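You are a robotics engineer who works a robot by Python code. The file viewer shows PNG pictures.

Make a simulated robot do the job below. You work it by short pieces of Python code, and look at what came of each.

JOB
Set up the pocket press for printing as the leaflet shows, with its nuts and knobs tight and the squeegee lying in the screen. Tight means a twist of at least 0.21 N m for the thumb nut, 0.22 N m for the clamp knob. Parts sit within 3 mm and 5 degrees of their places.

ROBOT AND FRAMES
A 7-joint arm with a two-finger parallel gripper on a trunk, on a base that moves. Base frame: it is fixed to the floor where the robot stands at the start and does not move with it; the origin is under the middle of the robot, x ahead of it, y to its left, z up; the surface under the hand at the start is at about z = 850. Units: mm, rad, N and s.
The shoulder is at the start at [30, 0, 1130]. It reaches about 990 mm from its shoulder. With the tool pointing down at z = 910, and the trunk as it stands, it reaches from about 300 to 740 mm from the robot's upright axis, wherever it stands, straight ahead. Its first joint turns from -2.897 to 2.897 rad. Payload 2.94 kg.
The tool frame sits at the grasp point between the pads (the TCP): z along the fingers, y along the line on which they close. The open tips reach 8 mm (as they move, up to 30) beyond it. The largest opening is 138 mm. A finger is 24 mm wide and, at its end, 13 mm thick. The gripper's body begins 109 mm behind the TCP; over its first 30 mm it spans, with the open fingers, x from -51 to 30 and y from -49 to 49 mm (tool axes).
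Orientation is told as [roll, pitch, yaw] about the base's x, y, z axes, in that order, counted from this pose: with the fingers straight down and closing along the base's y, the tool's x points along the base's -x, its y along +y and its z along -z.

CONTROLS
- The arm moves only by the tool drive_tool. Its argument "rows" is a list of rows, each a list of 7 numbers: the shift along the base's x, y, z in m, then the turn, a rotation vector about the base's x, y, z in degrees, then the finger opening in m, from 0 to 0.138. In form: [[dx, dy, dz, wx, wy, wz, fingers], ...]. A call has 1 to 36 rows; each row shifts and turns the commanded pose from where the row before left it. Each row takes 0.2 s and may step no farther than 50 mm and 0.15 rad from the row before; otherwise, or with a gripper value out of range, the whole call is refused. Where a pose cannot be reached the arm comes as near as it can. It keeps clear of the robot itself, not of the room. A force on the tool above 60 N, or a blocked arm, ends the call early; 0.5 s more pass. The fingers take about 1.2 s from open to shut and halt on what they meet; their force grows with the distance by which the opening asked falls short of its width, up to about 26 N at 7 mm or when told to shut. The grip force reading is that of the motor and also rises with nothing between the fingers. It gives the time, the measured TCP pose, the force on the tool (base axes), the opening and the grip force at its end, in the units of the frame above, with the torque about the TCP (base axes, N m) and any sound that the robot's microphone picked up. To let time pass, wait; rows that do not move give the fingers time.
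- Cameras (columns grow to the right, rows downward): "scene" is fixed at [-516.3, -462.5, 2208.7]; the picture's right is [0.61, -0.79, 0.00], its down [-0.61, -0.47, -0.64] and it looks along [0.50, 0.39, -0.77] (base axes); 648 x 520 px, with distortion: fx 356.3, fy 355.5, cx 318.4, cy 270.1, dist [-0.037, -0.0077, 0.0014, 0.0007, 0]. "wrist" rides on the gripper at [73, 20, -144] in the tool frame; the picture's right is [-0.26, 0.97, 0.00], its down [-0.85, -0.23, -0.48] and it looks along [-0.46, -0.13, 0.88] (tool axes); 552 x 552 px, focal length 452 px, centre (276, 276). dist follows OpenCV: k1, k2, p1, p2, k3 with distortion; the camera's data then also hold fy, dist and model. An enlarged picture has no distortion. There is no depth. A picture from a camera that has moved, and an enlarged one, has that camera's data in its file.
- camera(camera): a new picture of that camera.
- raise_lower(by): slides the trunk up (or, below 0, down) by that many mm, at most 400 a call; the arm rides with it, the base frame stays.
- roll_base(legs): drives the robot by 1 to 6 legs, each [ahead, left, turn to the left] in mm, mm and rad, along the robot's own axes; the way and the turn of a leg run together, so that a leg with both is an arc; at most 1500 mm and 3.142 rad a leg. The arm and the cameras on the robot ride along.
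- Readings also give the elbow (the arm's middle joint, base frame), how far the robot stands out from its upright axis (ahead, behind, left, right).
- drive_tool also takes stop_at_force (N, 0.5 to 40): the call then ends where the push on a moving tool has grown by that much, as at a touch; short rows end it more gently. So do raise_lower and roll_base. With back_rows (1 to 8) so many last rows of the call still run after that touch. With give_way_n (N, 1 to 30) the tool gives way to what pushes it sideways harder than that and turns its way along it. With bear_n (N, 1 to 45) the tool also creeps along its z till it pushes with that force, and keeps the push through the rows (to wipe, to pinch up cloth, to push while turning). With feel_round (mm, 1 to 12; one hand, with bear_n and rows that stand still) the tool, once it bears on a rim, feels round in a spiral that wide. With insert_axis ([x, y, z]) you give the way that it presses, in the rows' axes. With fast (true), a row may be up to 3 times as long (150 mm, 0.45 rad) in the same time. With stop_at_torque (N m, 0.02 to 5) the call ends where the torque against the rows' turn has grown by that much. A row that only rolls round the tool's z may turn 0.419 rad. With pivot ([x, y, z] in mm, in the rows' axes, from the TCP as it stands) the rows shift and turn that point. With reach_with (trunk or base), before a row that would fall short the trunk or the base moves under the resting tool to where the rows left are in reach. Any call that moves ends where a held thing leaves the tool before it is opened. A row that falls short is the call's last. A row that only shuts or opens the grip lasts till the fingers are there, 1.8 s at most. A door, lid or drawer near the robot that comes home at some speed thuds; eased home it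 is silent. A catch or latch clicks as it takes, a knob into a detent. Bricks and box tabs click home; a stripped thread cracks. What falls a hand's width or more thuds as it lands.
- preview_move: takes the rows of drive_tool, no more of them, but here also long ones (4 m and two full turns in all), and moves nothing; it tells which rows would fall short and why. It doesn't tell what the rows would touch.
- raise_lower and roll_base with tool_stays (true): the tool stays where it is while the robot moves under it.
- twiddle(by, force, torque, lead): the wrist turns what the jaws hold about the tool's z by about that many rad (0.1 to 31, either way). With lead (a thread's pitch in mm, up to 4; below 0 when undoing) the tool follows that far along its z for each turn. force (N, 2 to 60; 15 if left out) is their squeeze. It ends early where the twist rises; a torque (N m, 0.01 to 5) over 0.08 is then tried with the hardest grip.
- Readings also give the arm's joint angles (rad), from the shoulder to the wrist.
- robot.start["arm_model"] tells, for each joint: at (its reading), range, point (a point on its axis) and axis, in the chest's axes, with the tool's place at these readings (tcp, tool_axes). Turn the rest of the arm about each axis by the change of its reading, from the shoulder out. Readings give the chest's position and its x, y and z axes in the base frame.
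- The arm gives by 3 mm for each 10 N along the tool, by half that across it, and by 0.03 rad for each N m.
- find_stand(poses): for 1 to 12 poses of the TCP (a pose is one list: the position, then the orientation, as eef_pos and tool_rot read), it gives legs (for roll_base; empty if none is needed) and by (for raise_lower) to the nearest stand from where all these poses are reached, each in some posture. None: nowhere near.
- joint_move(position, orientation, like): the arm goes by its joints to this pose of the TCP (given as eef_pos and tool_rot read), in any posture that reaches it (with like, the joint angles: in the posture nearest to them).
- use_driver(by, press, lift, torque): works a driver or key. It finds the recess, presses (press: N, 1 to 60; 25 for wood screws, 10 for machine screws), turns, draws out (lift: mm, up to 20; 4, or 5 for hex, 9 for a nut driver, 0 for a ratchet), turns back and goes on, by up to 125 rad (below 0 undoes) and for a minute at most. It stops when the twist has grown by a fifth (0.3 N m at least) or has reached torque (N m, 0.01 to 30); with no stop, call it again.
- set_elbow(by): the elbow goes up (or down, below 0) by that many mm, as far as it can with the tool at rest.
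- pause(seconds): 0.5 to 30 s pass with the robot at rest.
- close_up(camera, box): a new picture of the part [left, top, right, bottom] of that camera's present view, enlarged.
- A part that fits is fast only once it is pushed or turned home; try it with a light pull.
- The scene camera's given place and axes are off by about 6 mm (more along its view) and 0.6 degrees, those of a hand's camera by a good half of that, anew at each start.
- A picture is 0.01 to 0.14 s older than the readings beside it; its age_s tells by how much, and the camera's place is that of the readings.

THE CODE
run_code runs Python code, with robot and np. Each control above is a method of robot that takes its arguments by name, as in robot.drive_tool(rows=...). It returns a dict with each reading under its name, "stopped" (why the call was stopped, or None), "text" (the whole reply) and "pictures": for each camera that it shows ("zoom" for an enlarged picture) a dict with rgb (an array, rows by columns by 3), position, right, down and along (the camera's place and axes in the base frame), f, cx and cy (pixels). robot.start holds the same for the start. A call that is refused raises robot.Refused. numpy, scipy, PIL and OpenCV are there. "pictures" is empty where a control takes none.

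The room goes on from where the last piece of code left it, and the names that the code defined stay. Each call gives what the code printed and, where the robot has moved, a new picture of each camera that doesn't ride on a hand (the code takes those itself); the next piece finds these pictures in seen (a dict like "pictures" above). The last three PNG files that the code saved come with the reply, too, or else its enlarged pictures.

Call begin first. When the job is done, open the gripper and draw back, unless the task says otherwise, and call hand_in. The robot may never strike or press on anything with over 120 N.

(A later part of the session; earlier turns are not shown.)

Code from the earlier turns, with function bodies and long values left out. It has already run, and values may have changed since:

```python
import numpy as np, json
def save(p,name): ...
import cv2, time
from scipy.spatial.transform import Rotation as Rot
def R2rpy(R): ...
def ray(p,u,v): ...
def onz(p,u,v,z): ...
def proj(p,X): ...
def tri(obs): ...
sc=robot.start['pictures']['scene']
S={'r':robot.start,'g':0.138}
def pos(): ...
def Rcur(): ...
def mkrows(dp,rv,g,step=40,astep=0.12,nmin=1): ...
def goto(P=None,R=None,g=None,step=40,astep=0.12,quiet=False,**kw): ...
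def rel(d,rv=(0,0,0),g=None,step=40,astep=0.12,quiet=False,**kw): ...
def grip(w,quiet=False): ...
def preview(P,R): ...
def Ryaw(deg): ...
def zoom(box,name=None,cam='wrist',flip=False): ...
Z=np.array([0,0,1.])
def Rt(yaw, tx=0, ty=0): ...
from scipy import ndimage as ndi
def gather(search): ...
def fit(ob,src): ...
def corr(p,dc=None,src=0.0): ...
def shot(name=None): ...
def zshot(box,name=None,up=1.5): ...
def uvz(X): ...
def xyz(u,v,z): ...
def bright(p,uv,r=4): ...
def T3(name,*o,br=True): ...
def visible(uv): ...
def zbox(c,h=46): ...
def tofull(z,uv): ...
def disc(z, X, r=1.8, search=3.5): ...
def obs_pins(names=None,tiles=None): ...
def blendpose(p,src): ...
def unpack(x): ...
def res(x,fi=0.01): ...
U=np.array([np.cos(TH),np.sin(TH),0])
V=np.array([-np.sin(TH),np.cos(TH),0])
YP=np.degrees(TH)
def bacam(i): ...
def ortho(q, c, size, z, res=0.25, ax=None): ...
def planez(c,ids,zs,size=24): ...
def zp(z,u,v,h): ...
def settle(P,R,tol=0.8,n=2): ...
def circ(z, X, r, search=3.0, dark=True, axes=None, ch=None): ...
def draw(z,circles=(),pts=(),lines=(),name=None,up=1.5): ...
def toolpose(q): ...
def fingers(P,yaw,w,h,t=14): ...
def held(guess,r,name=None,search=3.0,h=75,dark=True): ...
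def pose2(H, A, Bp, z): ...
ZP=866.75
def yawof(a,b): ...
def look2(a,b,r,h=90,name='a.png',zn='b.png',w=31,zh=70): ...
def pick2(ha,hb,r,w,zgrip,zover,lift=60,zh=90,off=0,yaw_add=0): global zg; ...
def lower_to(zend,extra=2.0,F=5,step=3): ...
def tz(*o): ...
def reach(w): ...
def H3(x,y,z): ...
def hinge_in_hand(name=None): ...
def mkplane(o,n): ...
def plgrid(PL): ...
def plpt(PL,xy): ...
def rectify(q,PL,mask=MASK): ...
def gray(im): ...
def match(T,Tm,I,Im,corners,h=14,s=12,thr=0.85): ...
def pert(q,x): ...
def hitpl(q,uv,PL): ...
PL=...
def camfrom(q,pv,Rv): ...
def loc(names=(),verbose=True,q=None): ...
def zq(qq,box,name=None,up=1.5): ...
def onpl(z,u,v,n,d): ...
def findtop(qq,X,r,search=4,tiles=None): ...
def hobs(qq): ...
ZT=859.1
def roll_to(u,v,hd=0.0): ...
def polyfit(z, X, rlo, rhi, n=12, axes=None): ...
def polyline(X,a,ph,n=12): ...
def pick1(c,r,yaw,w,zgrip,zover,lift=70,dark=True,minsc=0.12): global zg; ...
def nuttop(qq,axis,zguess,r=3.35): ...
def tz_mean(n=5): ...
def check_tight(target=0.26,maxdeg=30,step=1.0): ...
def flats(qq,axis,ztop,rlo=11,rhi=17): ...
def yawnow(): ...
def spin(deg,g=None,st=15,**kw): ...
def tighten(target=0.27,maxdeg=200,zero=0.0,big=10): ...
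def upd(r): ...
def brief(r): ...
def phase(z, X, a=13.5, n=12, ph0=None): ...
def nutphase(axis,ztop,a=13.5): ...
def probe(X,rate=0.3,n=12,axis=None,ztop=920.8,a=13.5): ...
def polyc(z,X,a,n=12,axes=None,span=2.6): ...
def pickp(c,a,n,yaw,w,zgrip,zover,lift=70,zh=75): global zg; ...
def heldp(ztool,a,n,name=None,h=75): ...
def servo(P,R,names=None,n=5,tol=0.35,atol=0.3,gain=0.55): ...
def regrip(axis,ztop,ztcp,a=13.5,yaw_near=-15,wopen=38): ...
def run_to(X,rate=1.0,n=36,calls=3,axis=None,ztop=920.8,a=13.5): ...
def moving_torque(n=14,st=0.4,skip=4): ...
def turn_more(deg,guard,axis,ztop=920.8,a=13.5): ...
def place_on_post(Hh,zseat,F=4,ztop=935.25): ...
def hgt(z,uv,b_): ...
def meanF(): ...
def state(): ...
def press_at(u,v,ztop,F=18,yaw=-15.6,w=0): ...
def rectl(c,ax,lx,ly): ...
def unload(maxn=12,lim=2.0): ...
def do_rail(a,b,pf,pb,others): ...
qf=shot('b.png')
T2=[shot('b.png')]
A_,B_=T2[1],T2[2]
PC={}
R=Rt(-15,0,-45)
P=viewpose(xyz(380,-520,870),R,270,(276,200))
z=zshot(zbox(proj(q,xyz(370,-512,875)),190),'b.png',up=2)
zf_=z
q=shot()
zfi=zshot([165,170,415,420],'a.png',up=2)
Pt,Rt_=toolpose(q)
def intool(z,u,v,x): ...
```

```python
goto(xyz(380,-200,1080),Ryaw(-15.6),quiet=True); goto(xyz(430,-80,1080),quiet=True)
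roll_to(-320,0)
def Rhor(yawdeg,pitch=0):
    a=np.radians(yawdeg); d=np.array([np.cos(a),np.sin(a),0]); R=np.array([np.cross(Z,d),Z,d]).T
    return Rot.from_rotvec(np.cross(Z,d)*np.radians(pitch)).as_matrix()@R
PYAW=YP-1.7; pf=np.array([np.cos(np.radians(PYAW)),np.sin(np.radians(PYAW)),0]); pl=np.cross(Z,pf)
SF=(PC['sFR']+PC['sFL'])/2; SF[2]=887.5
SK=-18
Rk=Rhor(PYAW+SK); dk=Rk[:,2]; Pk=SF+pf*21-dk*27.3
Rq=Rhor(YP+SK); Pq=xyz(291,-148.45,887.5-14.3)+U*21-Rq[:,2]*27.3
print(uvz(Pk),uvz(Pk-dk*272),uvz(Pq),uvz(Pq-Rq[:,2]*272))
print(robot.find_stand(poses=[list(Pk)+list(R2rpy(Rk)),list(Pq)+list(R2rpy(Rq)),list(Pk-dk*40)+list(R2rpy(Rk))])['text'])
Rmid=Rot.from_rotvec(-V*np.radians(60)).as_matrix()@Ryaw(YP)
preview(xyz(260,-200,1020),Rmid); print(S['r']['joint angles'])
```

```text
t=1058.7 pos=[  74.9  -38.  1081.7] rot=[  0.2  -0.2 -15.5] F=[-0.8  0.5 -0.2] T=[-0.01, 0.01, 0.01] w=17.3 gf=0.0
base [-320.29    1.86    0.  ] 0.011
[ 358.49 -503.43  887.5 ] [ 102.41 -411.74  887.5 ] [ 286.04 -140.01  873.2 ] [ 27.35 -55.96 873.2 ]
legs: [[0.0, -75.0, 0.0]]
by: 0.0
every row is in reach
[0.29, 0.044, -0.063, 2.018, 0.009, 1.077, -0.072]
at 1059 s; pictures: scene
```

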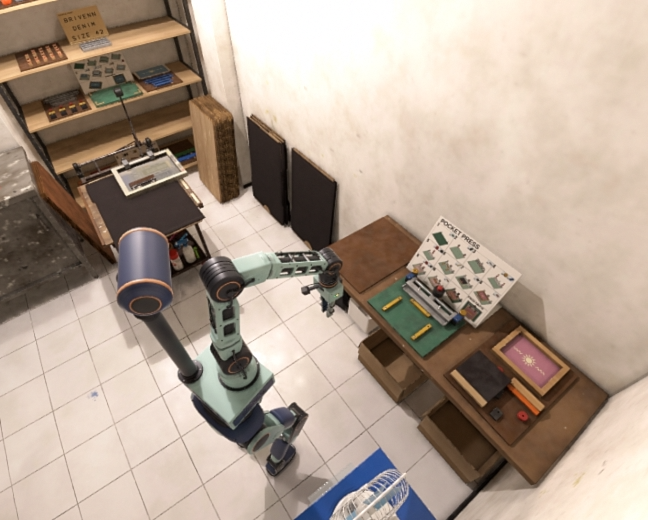

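```python
def prev_path(wps):
    P0,R0_=pos(),Rcur(); rows=[]
    for P1,R1 in wps:
        rows+=mkrows(np.array(P1)-P0,Rot.from_matrix(R1@R0_.T).as_rotvec(),S['g'],150,0.4); print(len(rows),end=' '); P0,R0_=np.array(P1),R1
    print(robot.preview_move(rows=rows)['text'])
roll_to(-305,-70)
W1=(xyz(270,-250,1000),Rot.from_rotvec(-np.cross(Z,dk)*np.radians(55)).as_matrix()@Ryaw(PYAW+SK))
W2=(xyz(280,-330,980),Rk)
W3=(Pk-dk*45+[0,0,60],Rk)
prev_path([W1,W2,W3,(Pk-dk*45,Rk),(Pk,Rk),(Pk+[0,0,50],Rk),(Pq+[0,0,60],Rq),(Pq,Rq),(Pq-Rq[:,2]*45,Rq)])
```

```text
t=1060.2 pos=[  70.4 -113.2 1080.7] rot=[  0.2  -0.2 -15.5] F=[-0.3 -0.6 -0.5] T=[0.0, 0.01, 0.02] w=17.3 gf=0.0
base [-307.91  -75.25    0.  ] 0.017
3 8 10 11 12 13 16 17 18 every row is in reach
at 1060 s; pictures: scene
```

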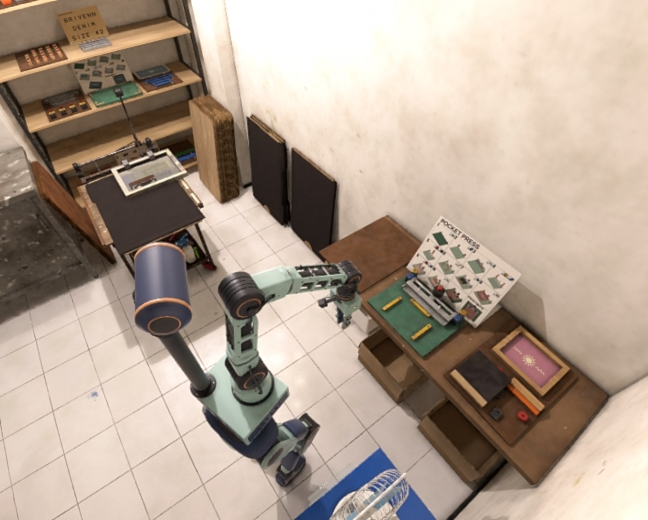

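```python
goto(*W1,step=30,astep=0.1); print(uvz(S['r']['elbow']),S['r']['joint angles'])
goto(*W2,step=30,astep=0.1); print(uvz(S['r']['elbow']),S['r']['joint angles'])
zoom([270,300,530,510],'a.png',cam='scene'); shot('b.png')
```

```text
t=1063.4 pos=[ 194.2 -311.4  999.8] rot=[  0.3 -55.1 -35.5] F=[ 0.1 -0.2 -0.7] T=[-0.01, -0.01, 0.01] w=17.3 gf=0.1
[-118.29 -112.96 1450.8 ] [0.56, 0.377, -0.037, 2.293, 0.042, -0.489, -0.003]
t=1067.4 pos=[ 179.1 -393.9  981.6] rot=[  89.8   -0.1 -125.2] F=[ 0.9  0.2 -0.1] T=[-0.04, -0.01, -0.02] w=17.3 gf=0.1
[ -70.66 -299.94 1316.7 ] [1.18, 0.944, 0.384, 2.224, -0.302, -1.461, 1.281]
at 1067 s; pictures: scene, a.png, b.png
```

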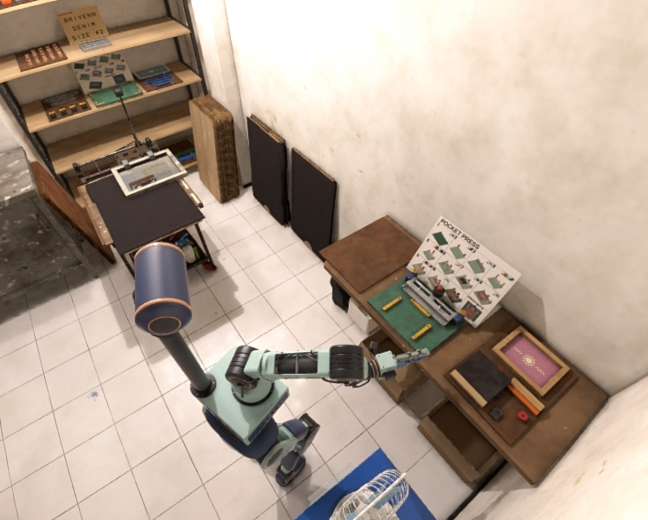

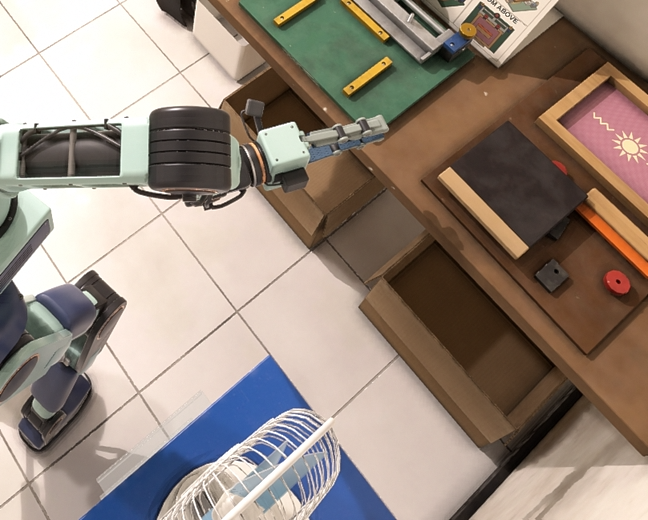

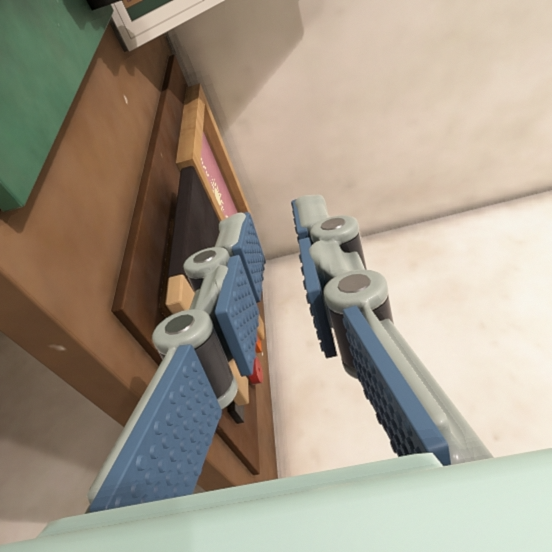

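```python
goto(*W3,step=25); print(uvz(S['r']['elbow']))
r=goto(Pk-dk*40,Rk,step=8,stop_at_force=4); print(uvz(S['r']['elbow']))
settle(Pk-dk*40,Rk); brief(S['r'])
q=shot(); Pt,Rt_=toolpose(q)
ln=[[PC['sFL']*[1,1,0]+[0,0,h],PC['sFR']*[1,1,0]+[0,0,h]] for h in (892,883)]
draw(q,lines=ln,name='a.png')
z=zshot(zbox(proj(q,PC['sFL']),70),'b.png')
zoom([330,330,530,490],'c.png',cam='scene')
```

```text
t=1069.3 pos=[ 173.8 -555.4  945.5] rot=[  90.    -0.1 -125.5] F=[-0.2 -1.2  0.2] T=[0.04, 0.0, -0.01] w=17.3 gf=0.1
[ -81.89 -343.77 1263.2 ]
t=1072.0 pos=[ 176.9 -558.4  890.1] rot=[  90.    -0.1 -125.1] F=[-0.2  0.2  0.8] T=[0.0, -0.01, -0.01] w=17.3 gf=0.0
[ -72.53 -354.24 1212.1 ]
t=1073.0 pos=[ 176.8 -559.   886.5] rot=[  90.1    0.4 -125.5] F=[-0.1  0.   0.3] T=[-0.04, 0.03, -0.02] w=17.3 gf=0.1
at 1073 s; pictures: scene, a.png, b.png, c.png
```

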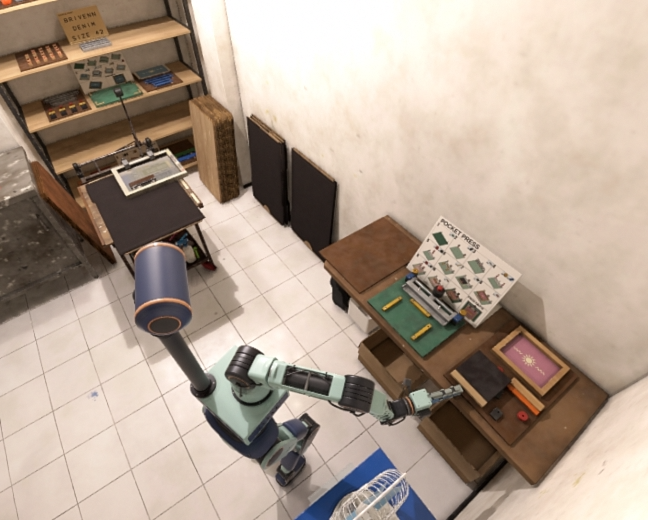

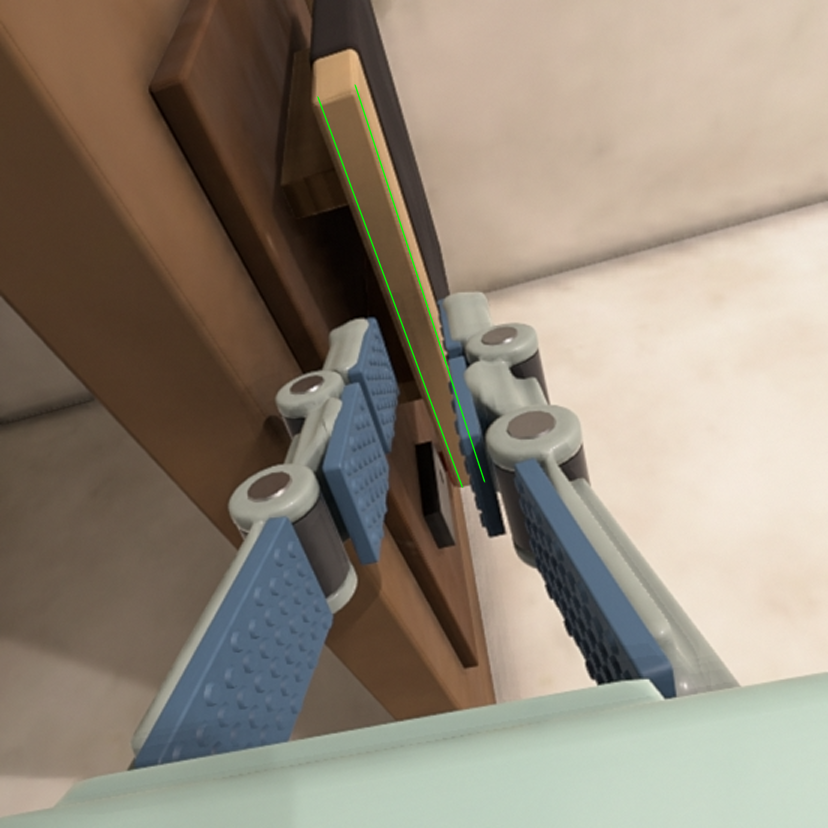

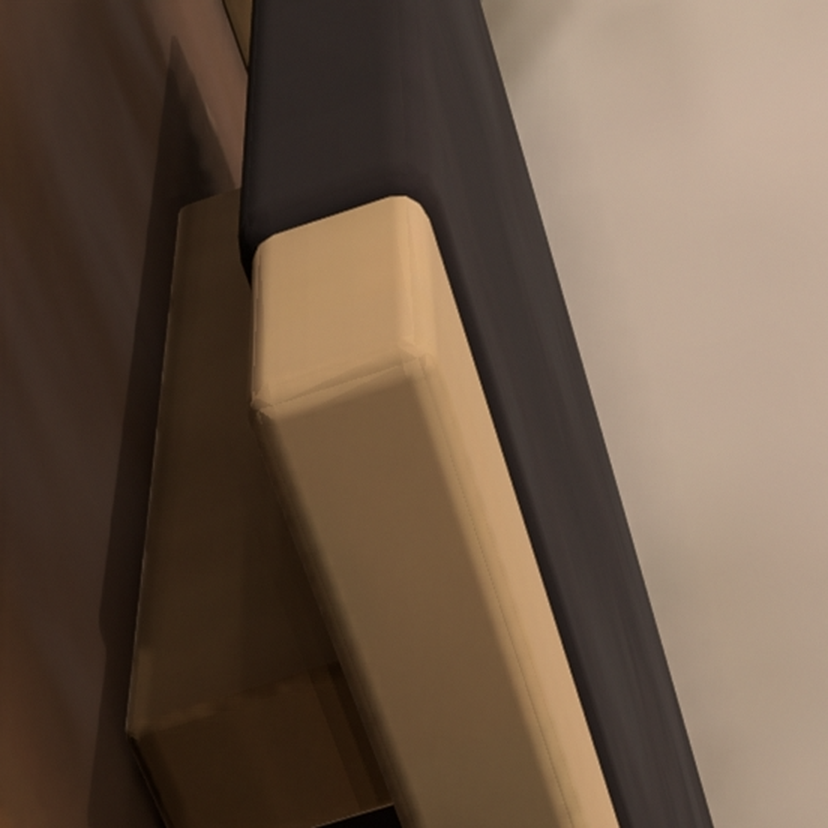

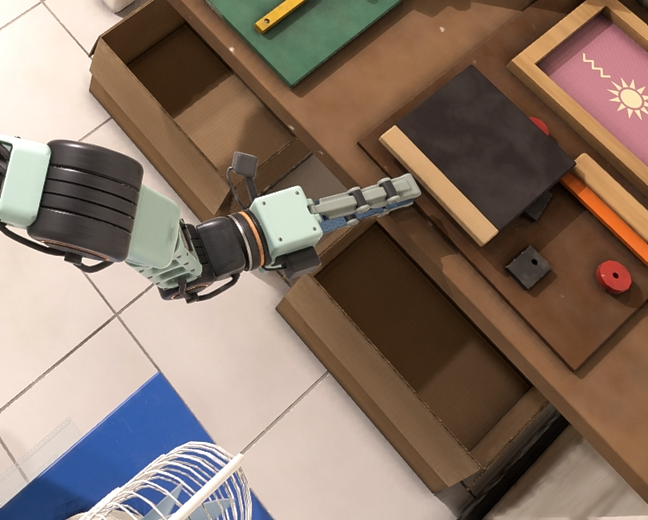

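```python
d=Pk-dk*40-Pt; d[2]=887.3-Pt[2]; print(d); rel(d*0.7,quiet=True)
r=rel(dk*40,step=4,stop_at_force=3)
if not r['stopped']:
    q0=shot('a.png'); r=grip(0); print(meanF()); qg=shot(); Pg,Rg=toolpose(qg)
    rel((0,0,10),step=2.5); print(meanF(),S['r']['ft_torque']); q1=shot('b.png')
    zoom([430,335,530,425],'c.png',cam='scene')
```

```text
[0.45 0.49 0.39]
t=1075.7 pos=[ 207.8 -580.6  886.7] rot=[  90.1    0.4 -125.5] F=[-0.3 -0.2  1.3] T=[-0.02, 0.01, -0.03] w=17.3 gf=0.1
t=1076.2 pos=[ 207.8 -581.2  886.7] rot=[  90.     0.3 -125.5] F=[-0.4  0.3  0.3] T=[-0.06, 0.02, 0.02] w=12.1 gf=25.8 meanF=[0.04, 0.25, 0.21]
[-0.13 -0.15 -0.12]
t=1078.0 pos=[ 209.2 -580.1  895. ] rot=[  89.8    0.2 -125.6] F=[-0.3 -0.3 -2. ] T=[0.05, 0.17, -0.03] w=12.1 gf=26.2
[ 0.43 -0.16 -2.12] [0.05, 0.18, 0.01]
at 1079 s; pictures: scene, a.png, b.png, c.png
```

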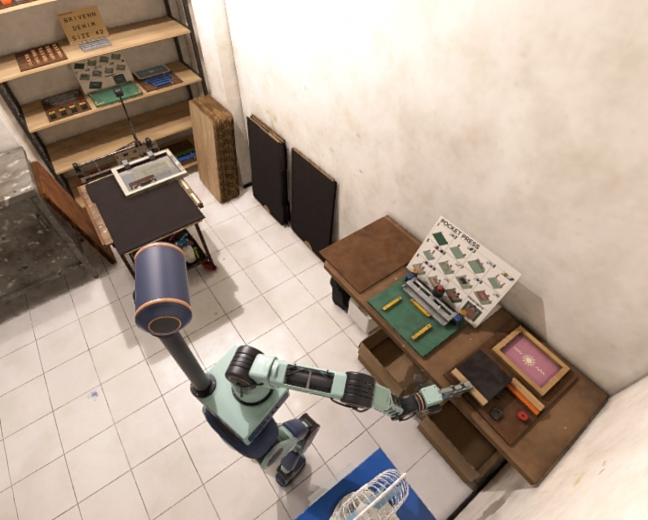

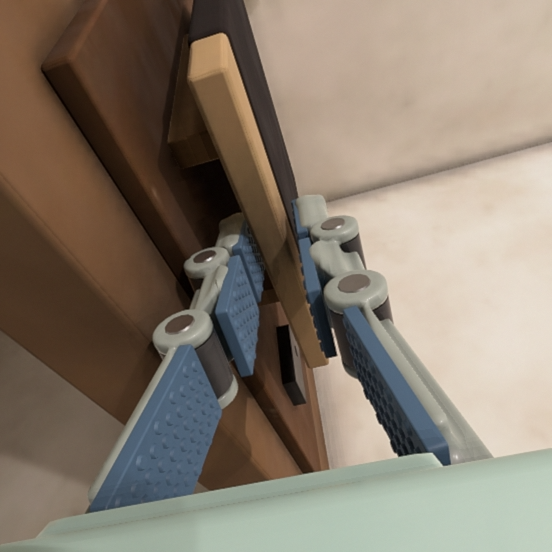

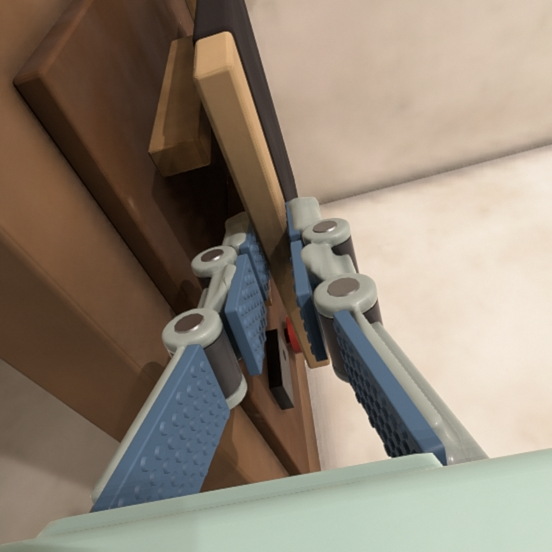

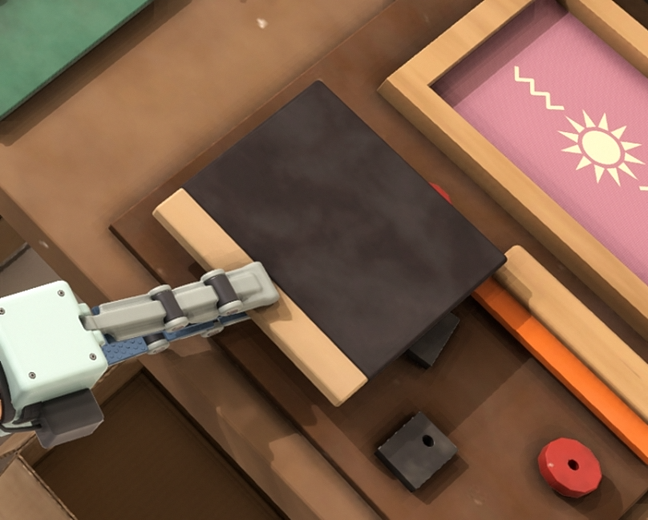

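```python
Rpl=np.array([pf,pl,Z]).T; SF[2]=887.2
Gp=Rg.T@(SF-Pg); GR=Rg.T@Rpl      # platen frame in the tool
Rq=np.array([U,V,Z]).T@GR.T; SFq=xyz(291,-148.45,887.2-881.1+ZP); Pq=SFq-Rq@Gp; print(uvz(Pq),np.degrees(R2rpy(Rq)))
rel((0,0,40),step=10,quiet=True)
goto(xyz(300,-470,935),step=15,quiet=True)
goto(Pq+[0,0,60],Rq,step=18); print(uvz(S['r']['elbow']))
goto(Pq+[0,0,20],Rq,step=8); settle(Pq+[0,0,20],Rq); brief(S['r'])
q=shot(); Pt,Rt_=toolpose(q)
def platen_pts(Pt,Rt_):
    o=Pt+Rt_@Gp; A=Rt_@GR; return [o+A@np.array(p_) for p_ in [(26,80,6),(170,80,6),(170,-80,6),(26,-80,6),(26,80,6)]]
draw(q,lines=[platen_pts(Pt,Rt_),rectl(xyz(415.75,-59.85,878.75),U,110,14)],name='a.png')
zs=zoom([360,270,470,370],cam='scene'); draw(zs,lines=[platen_pts(Pt,Rt_),rectl(xyz(415.75,-59.85,878.75),U,110,14),rectl(xyz(415.75,-237,878.75),U,110,14),rectl(xyz(499.2,-148.5,878.75),V,110,14)],name='b.png')
```

```text
[ 284.28 -140.44  872.76] [  90.07    0.27 -123.84]
t=1085.6 pos=[ 236.4 -210.3  929.8] rot=[  90.1    0.3 -123.9] F=[ 0.3  0.2 -2.5] T=[0.08, 0.13, -0.01] w=12.1 gf=25.7
[  21.8  -246.62 1223.9 ]
t=1086.9 pos=[ 236.  -212.8  895.5] rot=[  90.2    0.4 -123.8] F=[ 0.5  0.3 -2.2] T=[0.07, 0.15, 0.0] w=12.1 gf=25.4
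t=1088.0 pos=[ 235.3 -210.2  893.2] rot=[  90.1    0.5 -123.9] F=[-0.2  0.2 -2.5] T=[0.05, 0.18, 0.01] w=12.1 gf=26.5
at 1088 s; pictures: scene, a.png, b.png
```

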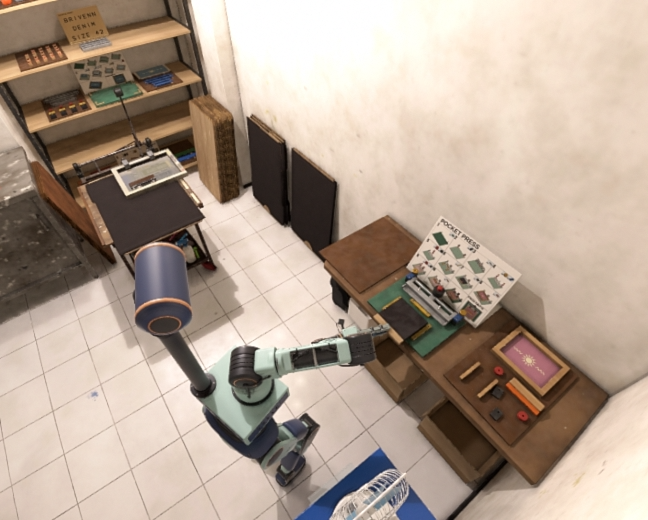

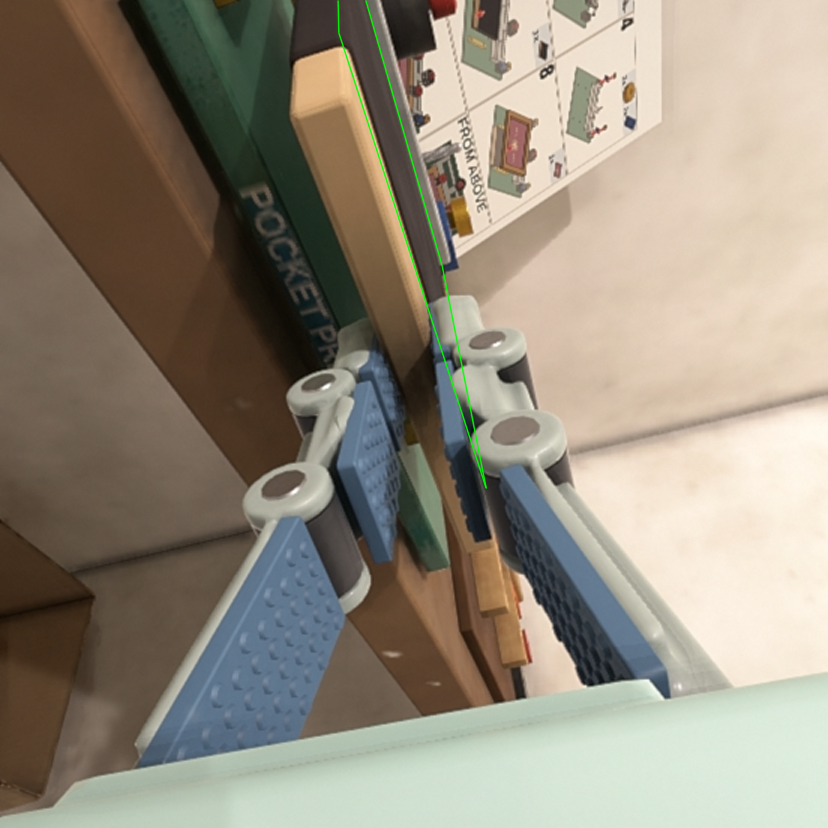

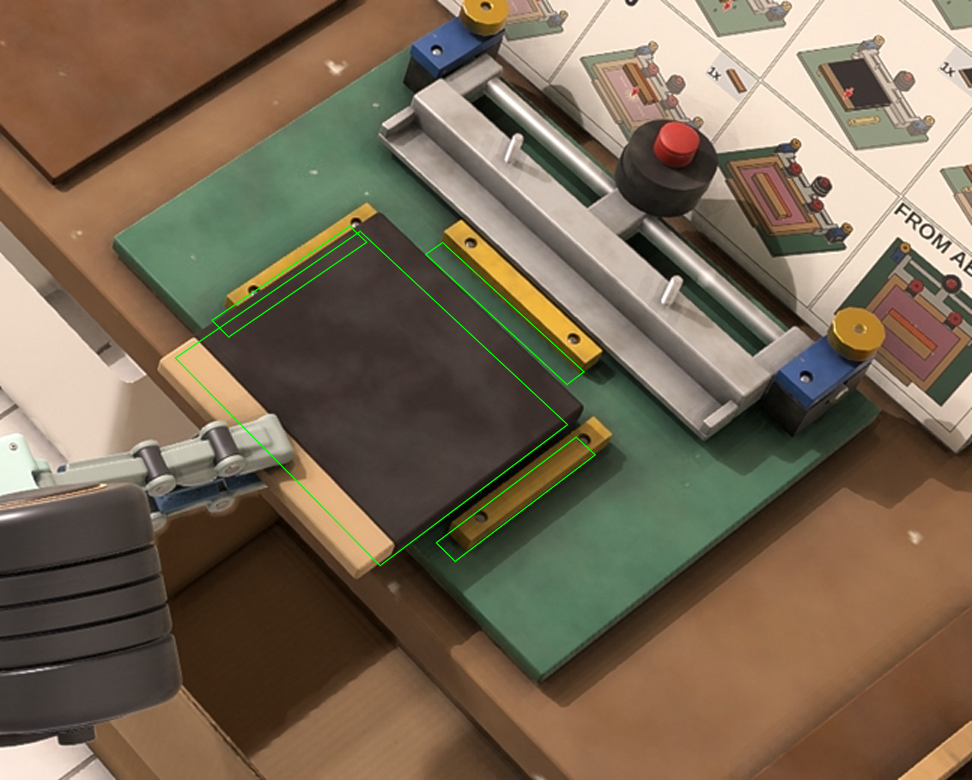

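```python
d=Pq-Pt; print(uvz(d)); d[2]=0; rel(d*0.6,quiet=True)
r=rel((0,0,-22),step=1.5,stop_at_force=2.5); print(pos()[2]-Pq[2],meanF(),S['r']['ft_torque'])
shot('a.png'); zs=zoom([360,270,470,370],cam='scene'); draw(zs,name='b.png')
```

```text
[  0.96  -1.25 -19.95]
t=1092.0 pos=[ 236.7 -210.9  873. ] rot=[  90.5    0.3 -124. ] F=[ 0.3 -0.6  0.1] T=[-0.17, 0.04, -0.01] w=12.1 gf=25.8
  STOPPED: stopped in row 15: the force on the tool changed by as much as was ask
0.23602994580994618 [-0.1  -0.55 -1.  ] [-0.12, -0.01, -0.05]
at 1093 s; pictures: scene, a.png, b.png
```

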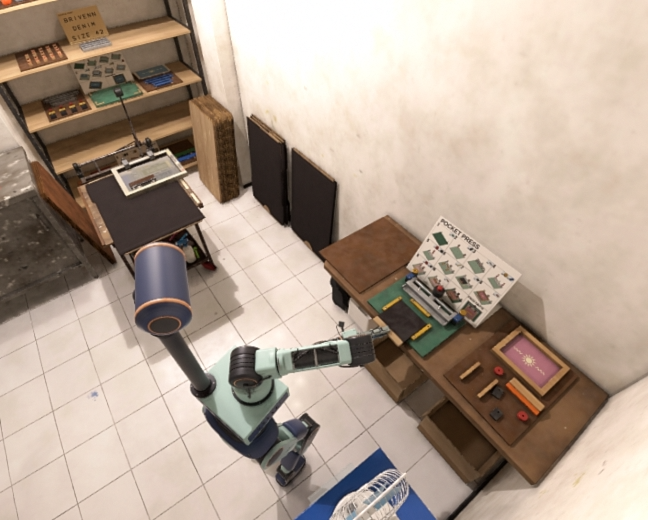

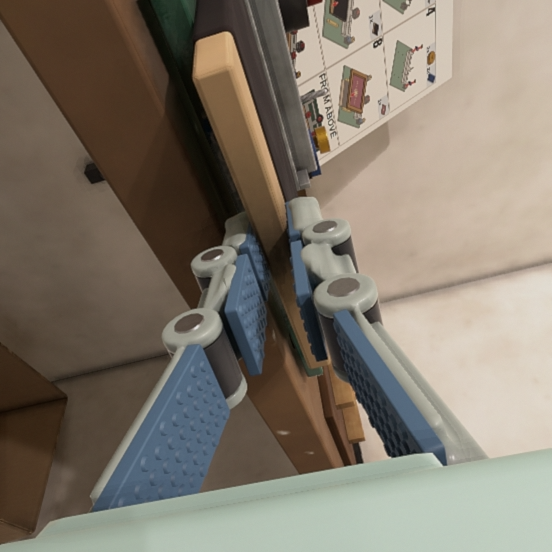

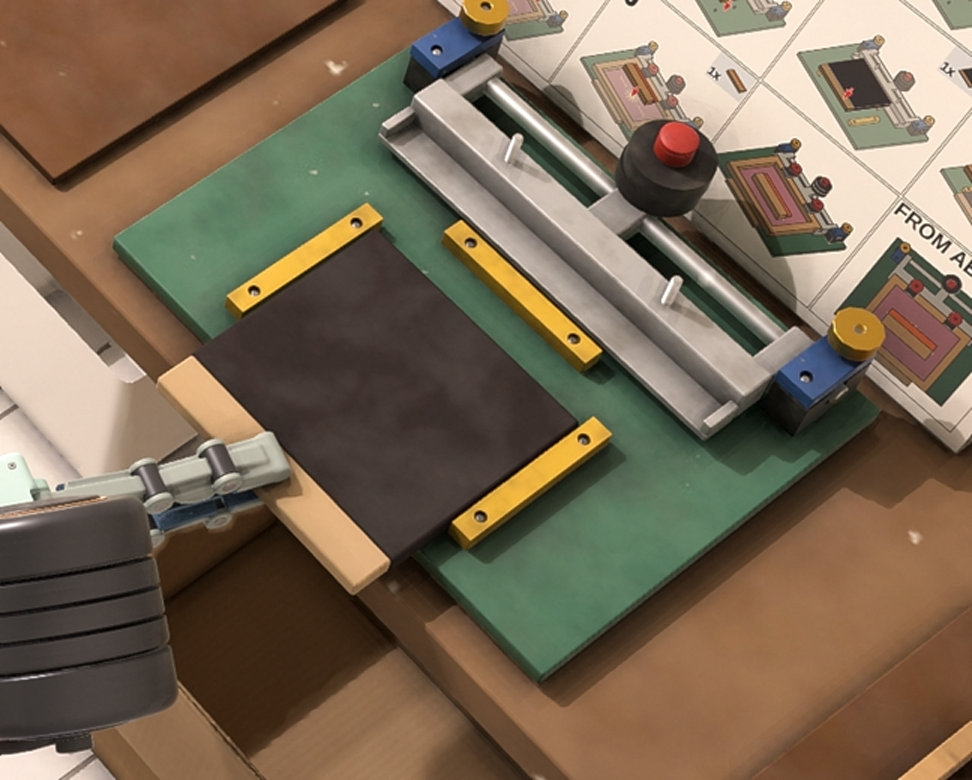

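```python
grip(19); dq=Rq[:,2]
r=rel(-dq*45,step=4,stop_at_force=3)
rel((0,0,100),step=20,quiet=True)
goto(xyz(270,-200,1010),Rot.from_rotvec(-np.cross(Z,dq)*np.radians(55)).as_matrix()@Ryaw(YP+SK),step=30,astep=0.1)
goto(xyz(130,-130,1080),Ryaw(YP),step=30,astep=0.1)
roll_to(20,-110)
goto(xyz(400,-148,1050),Rt(0,0,5),g=138); print(S['r']['joint angles'])
qq,pv,Rv=loc(); save(qq,'a.png')
```

```text
t=1093.3 pos=[ 236.8 -210.8  873. ] rot=[  90.5    0.3 -124. ] F=[ 0.1 -0.1  1.1] T=[0.03, -0.02, -0.02] w=18.5 gf=0.0 meanF=[-0.22, 0.04, -0.69]
t=1096.2 pos=[ 199.2 -185.4  871.5] rot=[  90.5    0.3 -124. ] F=[-0.2 -1.3  0.1] T=[0.04, -0.01, -0.01] w=18.5 gf=0.1
t=1102.2 pos=[ 205.5 -265.9 1010.9] rot=[ -0.6 -54.7 -32.9] F=[-0.4  0.   0.1] T=[-0.03, 0.03, 0.01] w=18.5 gf=0.2
t=1105.0 pos=[  90.  -159.9 1082. ] rot=[ -0.1   0.1 -15.6] F=[-0.5 -1.1 -0.3] T=[-0.03, 0.03, -0.01] w=18.5 gf=0.0
t=1107.3 pos=[ 396.1 -284.3 1080.5] rot=[  0.1   0.  -16. ] F=[-0.5  0.6  0.2] T=[-0.01, 0.01, 0.0] w=18.5 gf=0.1
base [  20.02 -111.52    0.  ] 0.007
t=1108.6 pos=[ 346.1 -250.6 1050.3] rot=[-0.2  5.   0.1] F=[-0.3 -0.1  1.1] T=[0.01, -0.01, -0.03] w=138.0 gf=0.1
[-0.538, 0.134, -0.984, 2.077, 0.082, 1.07, -0.48]
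  loc [-0.52  0.11  0.14  0.54 -0.05 -0.71] n 34 res 0.07 {}
at 1109 s; pictures: scene, a.png
```

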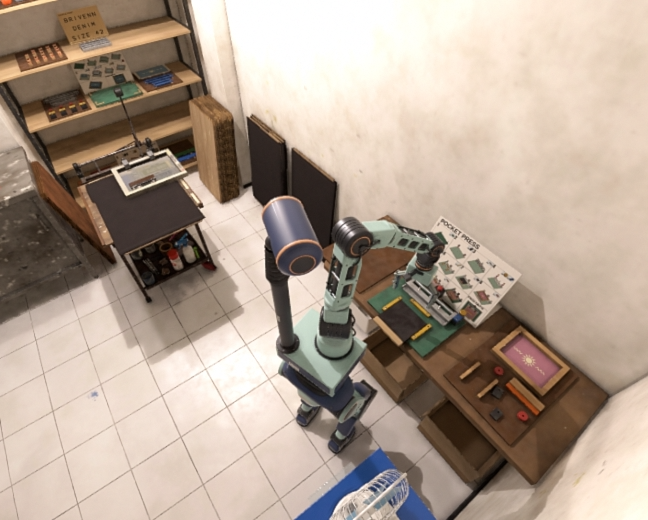

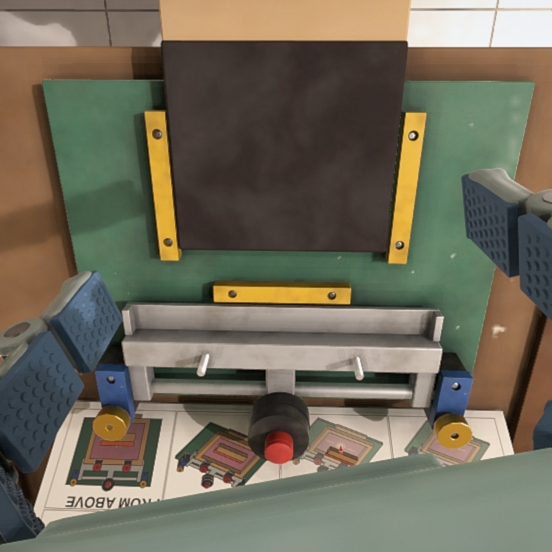

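```python
print([uvz(onz(qq,*uv,878.75))[:2] for uv in [(178,249),(388,252),(162,42),(407,42)]],[uvz(onz(qq,*uv,ZP))[:2] for uv in [(43,80),(534,82)]])
goto(xyz(560,-290,1010),Rt(0,0,-10),quiet=True)
qq,pv,Rv=loc(); cpt=PL[0]+PL[1]*157+PL[2]*45
z=zq(qq,zbox(proj(qq,cpt),105))
res_=0.1; ga,gb=np.meshgrid(np.arange(105,210,res_),np.arange(90,0,-res_)); G=PL[0]+ga[...,None]*PL[1]+gb[...,None]*PL[2]
uv=proj(z,G.reshape(-1,3)).reshape(*G.shape[:2],2).astype(np.float32)-.5
TOP=cv2.remap(z['rgb'],uv[...,0],uv[...,1],cv2.INTER_CUBIC); save(TOP,'a.png'); print(TOP.shape)
```

```text
[array([ 460.1 , -229.67]), array([460.48, -68.11]), array([ 317.56, -227.7 ]), array([317.62, -70.53])] [array([ 340.32, -316.64]), array([341.  ,  20.31])]
  loc [-0.62 -0.71 -0.13  0.92  0.14 -0.13] n 121 res 0.15 {}
(900, 1050, 3)
at 1111 s; pictures: scene, a.png
```

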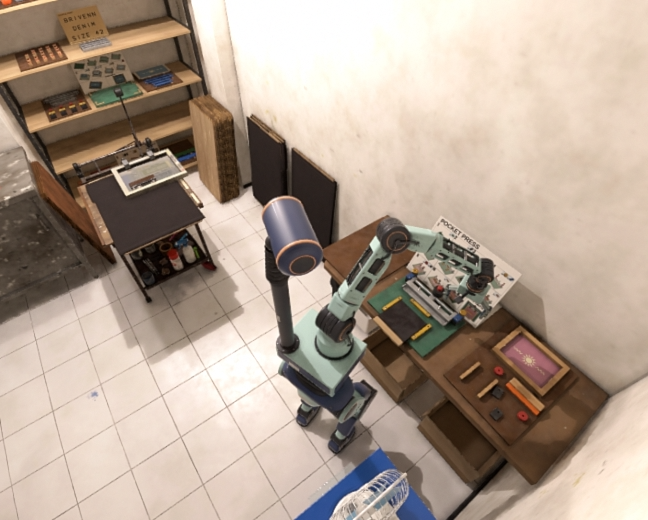

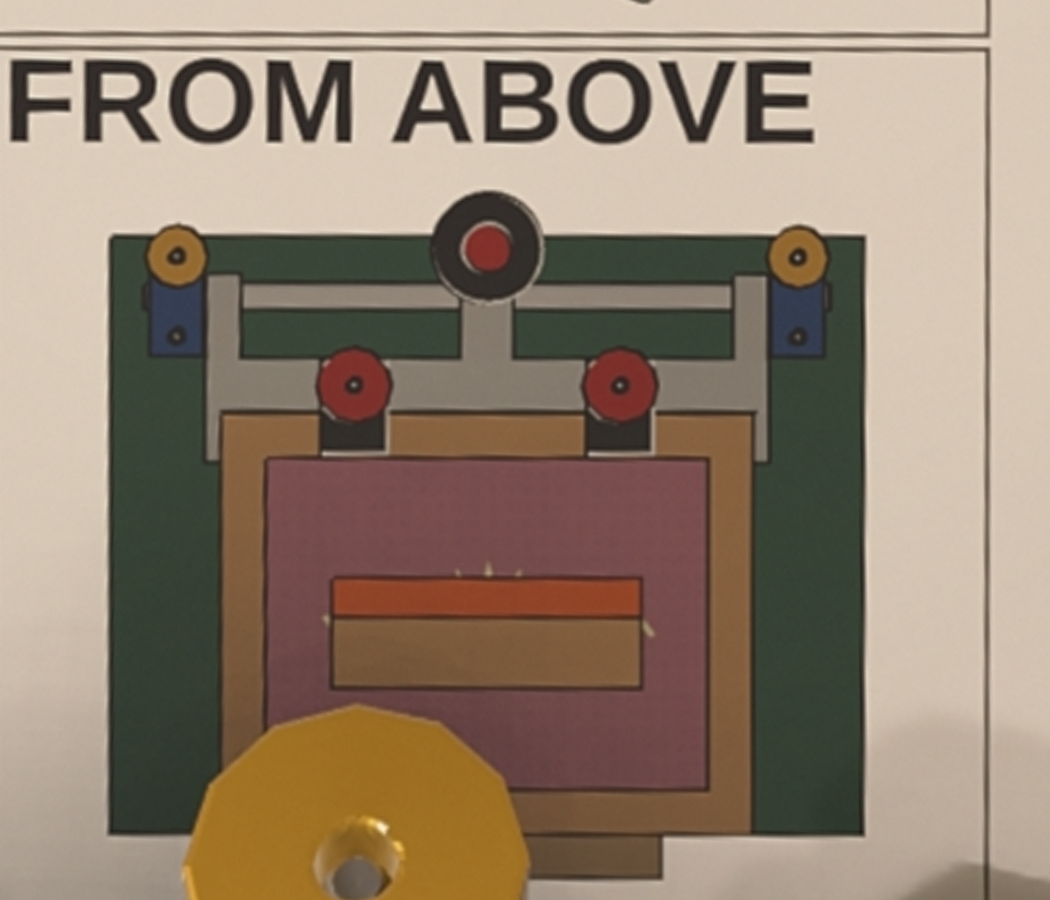

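```python
goto(xyz(430,-148,1040),Ryaw(YP),quiet=True)
roll_to(-90,-110)
goto(xyz(340,-148.5,1000),Ryaw(YP),g=80,quiet=True)
def edge_u(z,u0,v,zz,span=4,ax=None,oth=None):
    # strongest edge along U near (u0,v) in plane zz
    us=np.arange(u0-span,u0+span,0.05); vs=np.arange(v-6,v+6,0.25)
    G=us[None,:,None]*U+vs[:,None,None]*V+Z*zz
    uv=proj(z,G.reshape(-1,3)).reshape(len(vs),len(us),2).astype(np.float32)-.5
    I=np.log(cv2.remap(z['rgb'],uv[...,0],uv[...,1],cv2.INTER_LINEAR).astype(float)+12).mean(0); I=ndi.gaussian_filter1d(I,3,axis=0)
    g=np.linalg.norm(I[2:]-I[:-2],axis=1); return us[1:-1][g.argmax()]
q=shot('a.png'); print([round(edge_u(q,291.5,v,877.5),1) for v in (-100,-148,-195)],[round(edge_u(q,317.6,v,878),1) for v in (-100,-148,-195)],[round(edge_u(q,460.3,v,878.5),1) for v in (-130,-165)])
goto(xyz(268,-148.5,940),step=25,quiet=True); r=goto(xyz(268,-148.5,892),step=6,stop_at_force=3)
r=rel(U*36,step=3,stop_at_force=8); print(uvz(pos())); shot('b.png')
```

```text
t=1113.8 pos=[ 269.7 -224.  1039.1] rot=[  0.1  -0.3 -15.7] F=[ 0.7 -0.9  0.1] T=[-0.01, 0.02, 0.0] w=138.0 gf=0.0
base [ -90.26 -107.73    0.  ] 0.016
[np.float64(290.9), np.float64(290.9), np.float64(290.9)] [np.float64(317.8), np.float64(317.7), np.float64(317.7)] [np.float64(461.5), np.float64(461.6)]
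t=1119.1 pos=[ 217.9 -214.   892.3] rot=[ -0.1   0.2 -15.6] F=[-0.4 -0.5  0.4] T=[0.03, 0.01, 0.0] w=79.7 gf=0.1
t=1121.9 pos=[ 251.8 -223.2  892.8] rot=[ -0.1   0.2 -15.6] F=[-1.1  1.   0.6] T=[-0.02, 0.0, 0.03] w=79.7 gf=0.1
[ 302.54 -147.29  892.8 ]
at 1122 s; pictures: scene, a.png, b.png
```

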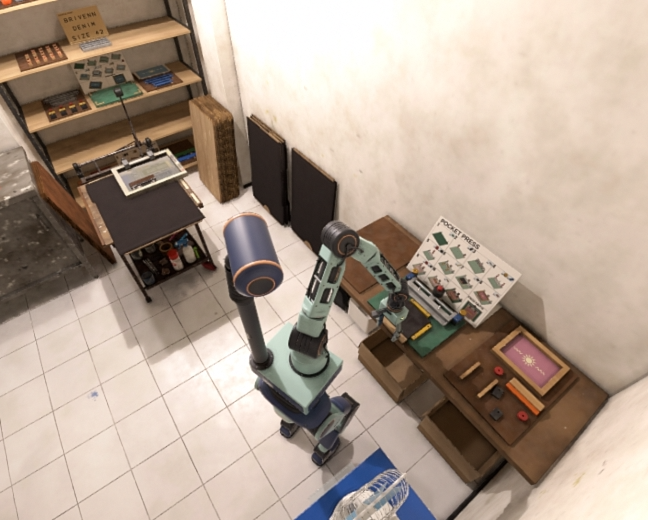

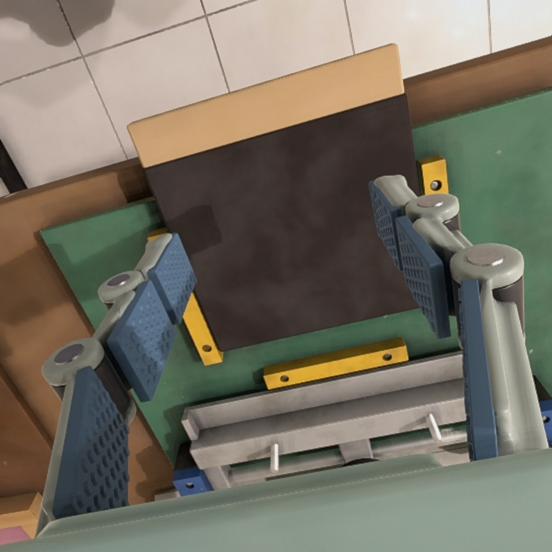

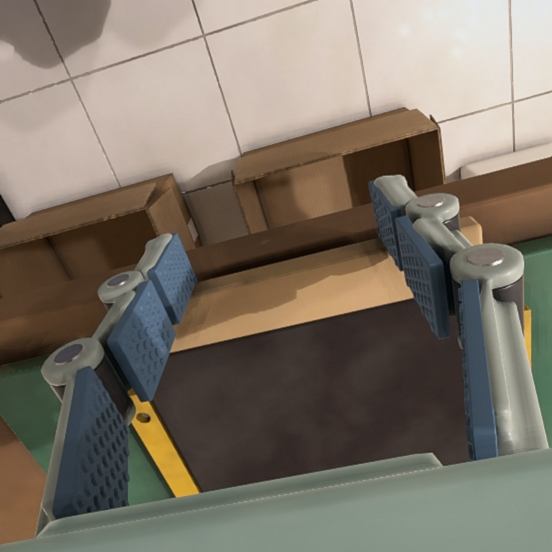

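```python
for i in range(5):
    q=shot(); uf=edge_u(q,pos()@U+12+26.8,-148,878,span=4)-26.8; print('front',uf,S['r']['wrist_force'])
    if uf>321.0: break
    r=rel(U*min(4,321.4-uf),step=1,stop_at_force=5,quiet=True)
    if r['stopped']: break
rel(-U*8,quiet=True); rel((0,0,70),step=20,quiet=True)
goto(xyz(470,-148,1000),Rt(0,0,12),g=138,quiet=True)
qq,pv,Rv=loc(); save(qq,'a.png')
z=zq(qq,zbox(proj(qq,xyz(485,-148.5,878)),190),'b.png')
print('back',[round(edge_u(z,490.5,v,878.5,span=3),1) for v in (-80,-217)],'rail',[round(edge_u(z,506,v,878.5,span=2),1) for v in (-130,-165)])
```

```text
front 314.08577150178195 [-1.1, 1.0, 0.6]
front 319.57251351638376 [0.4, -0.3, -0.4]
front 322.0648946851704 [-0.8, 0.1, 0.0]
  loc [ 0.21  0.38 -0.32  0.44  0.05  0.16] n 13 res 0.12 {}
back [np.float64(491.1), np.float64(490.1)] rail [np.float64(505.6), np.float64(505.7)]
at 1127 s; pictures: scene, a.png, b.png
```

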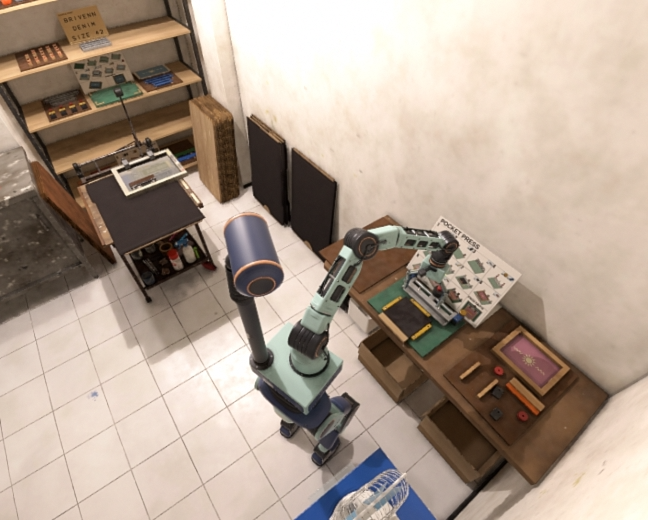

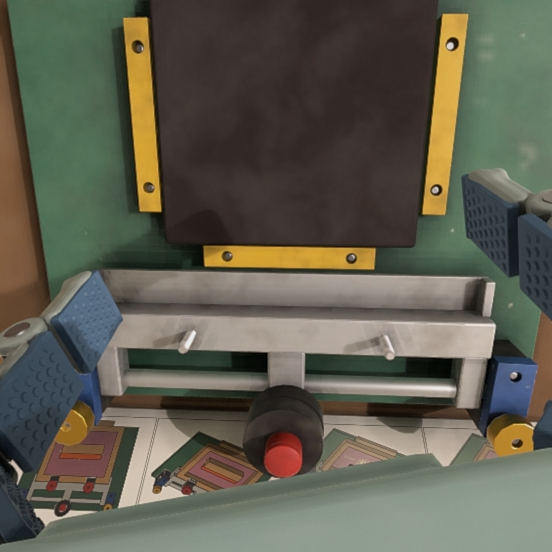

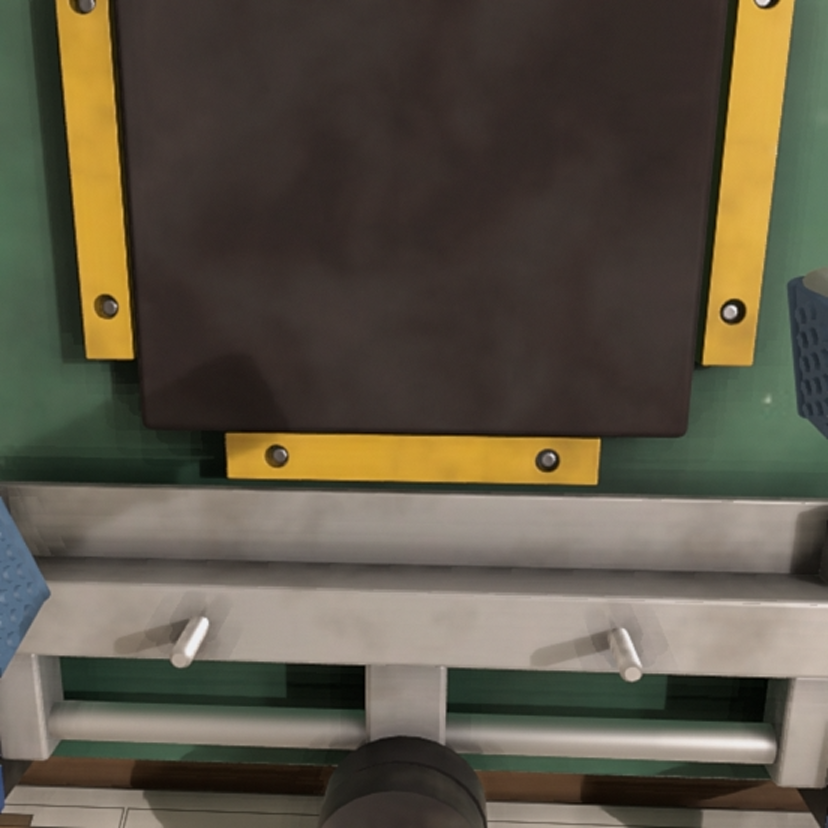

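```python
goto(xyz(330,-148,1060),Ryaw(YP),quiet=True)
roll_to(25,-172)
goto(xyz(560,-520,1060),Rt(0,0,-5)); SV=[shot('a.png')]
preview(xyz(684,-476,895),Ryaw(YP))
goto(xyz(620,-500,1000),Rt(-50,0,0),quiet=True); SV.append(shot('b.png')); print(S['r']['joint angles'])
```

```text
t=1130.1 pos=[ 371.2 -324.  1061.3] rot=[ -0.1  -0.1 -15.4] F=[0.  0.4 0.1] T=[0.02, -0.01, -0.01] w=137.9 gf=0.0
base [  28.36 -173.77    0.  ] 0.005
t=1133.0 pos=[ 399.4 -651.2 1060.6] rot=[-0.2 -5.  -0.1] F=[-0.8 -0.4  0.3] T=[-0.01, -0.03, -0.01] w=137.9 gf=0.0
every row is in reach
[0.492, 1.059, -0.852, 0.864, 0.721, 1.454, -0.229]
at 1135 s; pictures: scene, a.png, b.png
```

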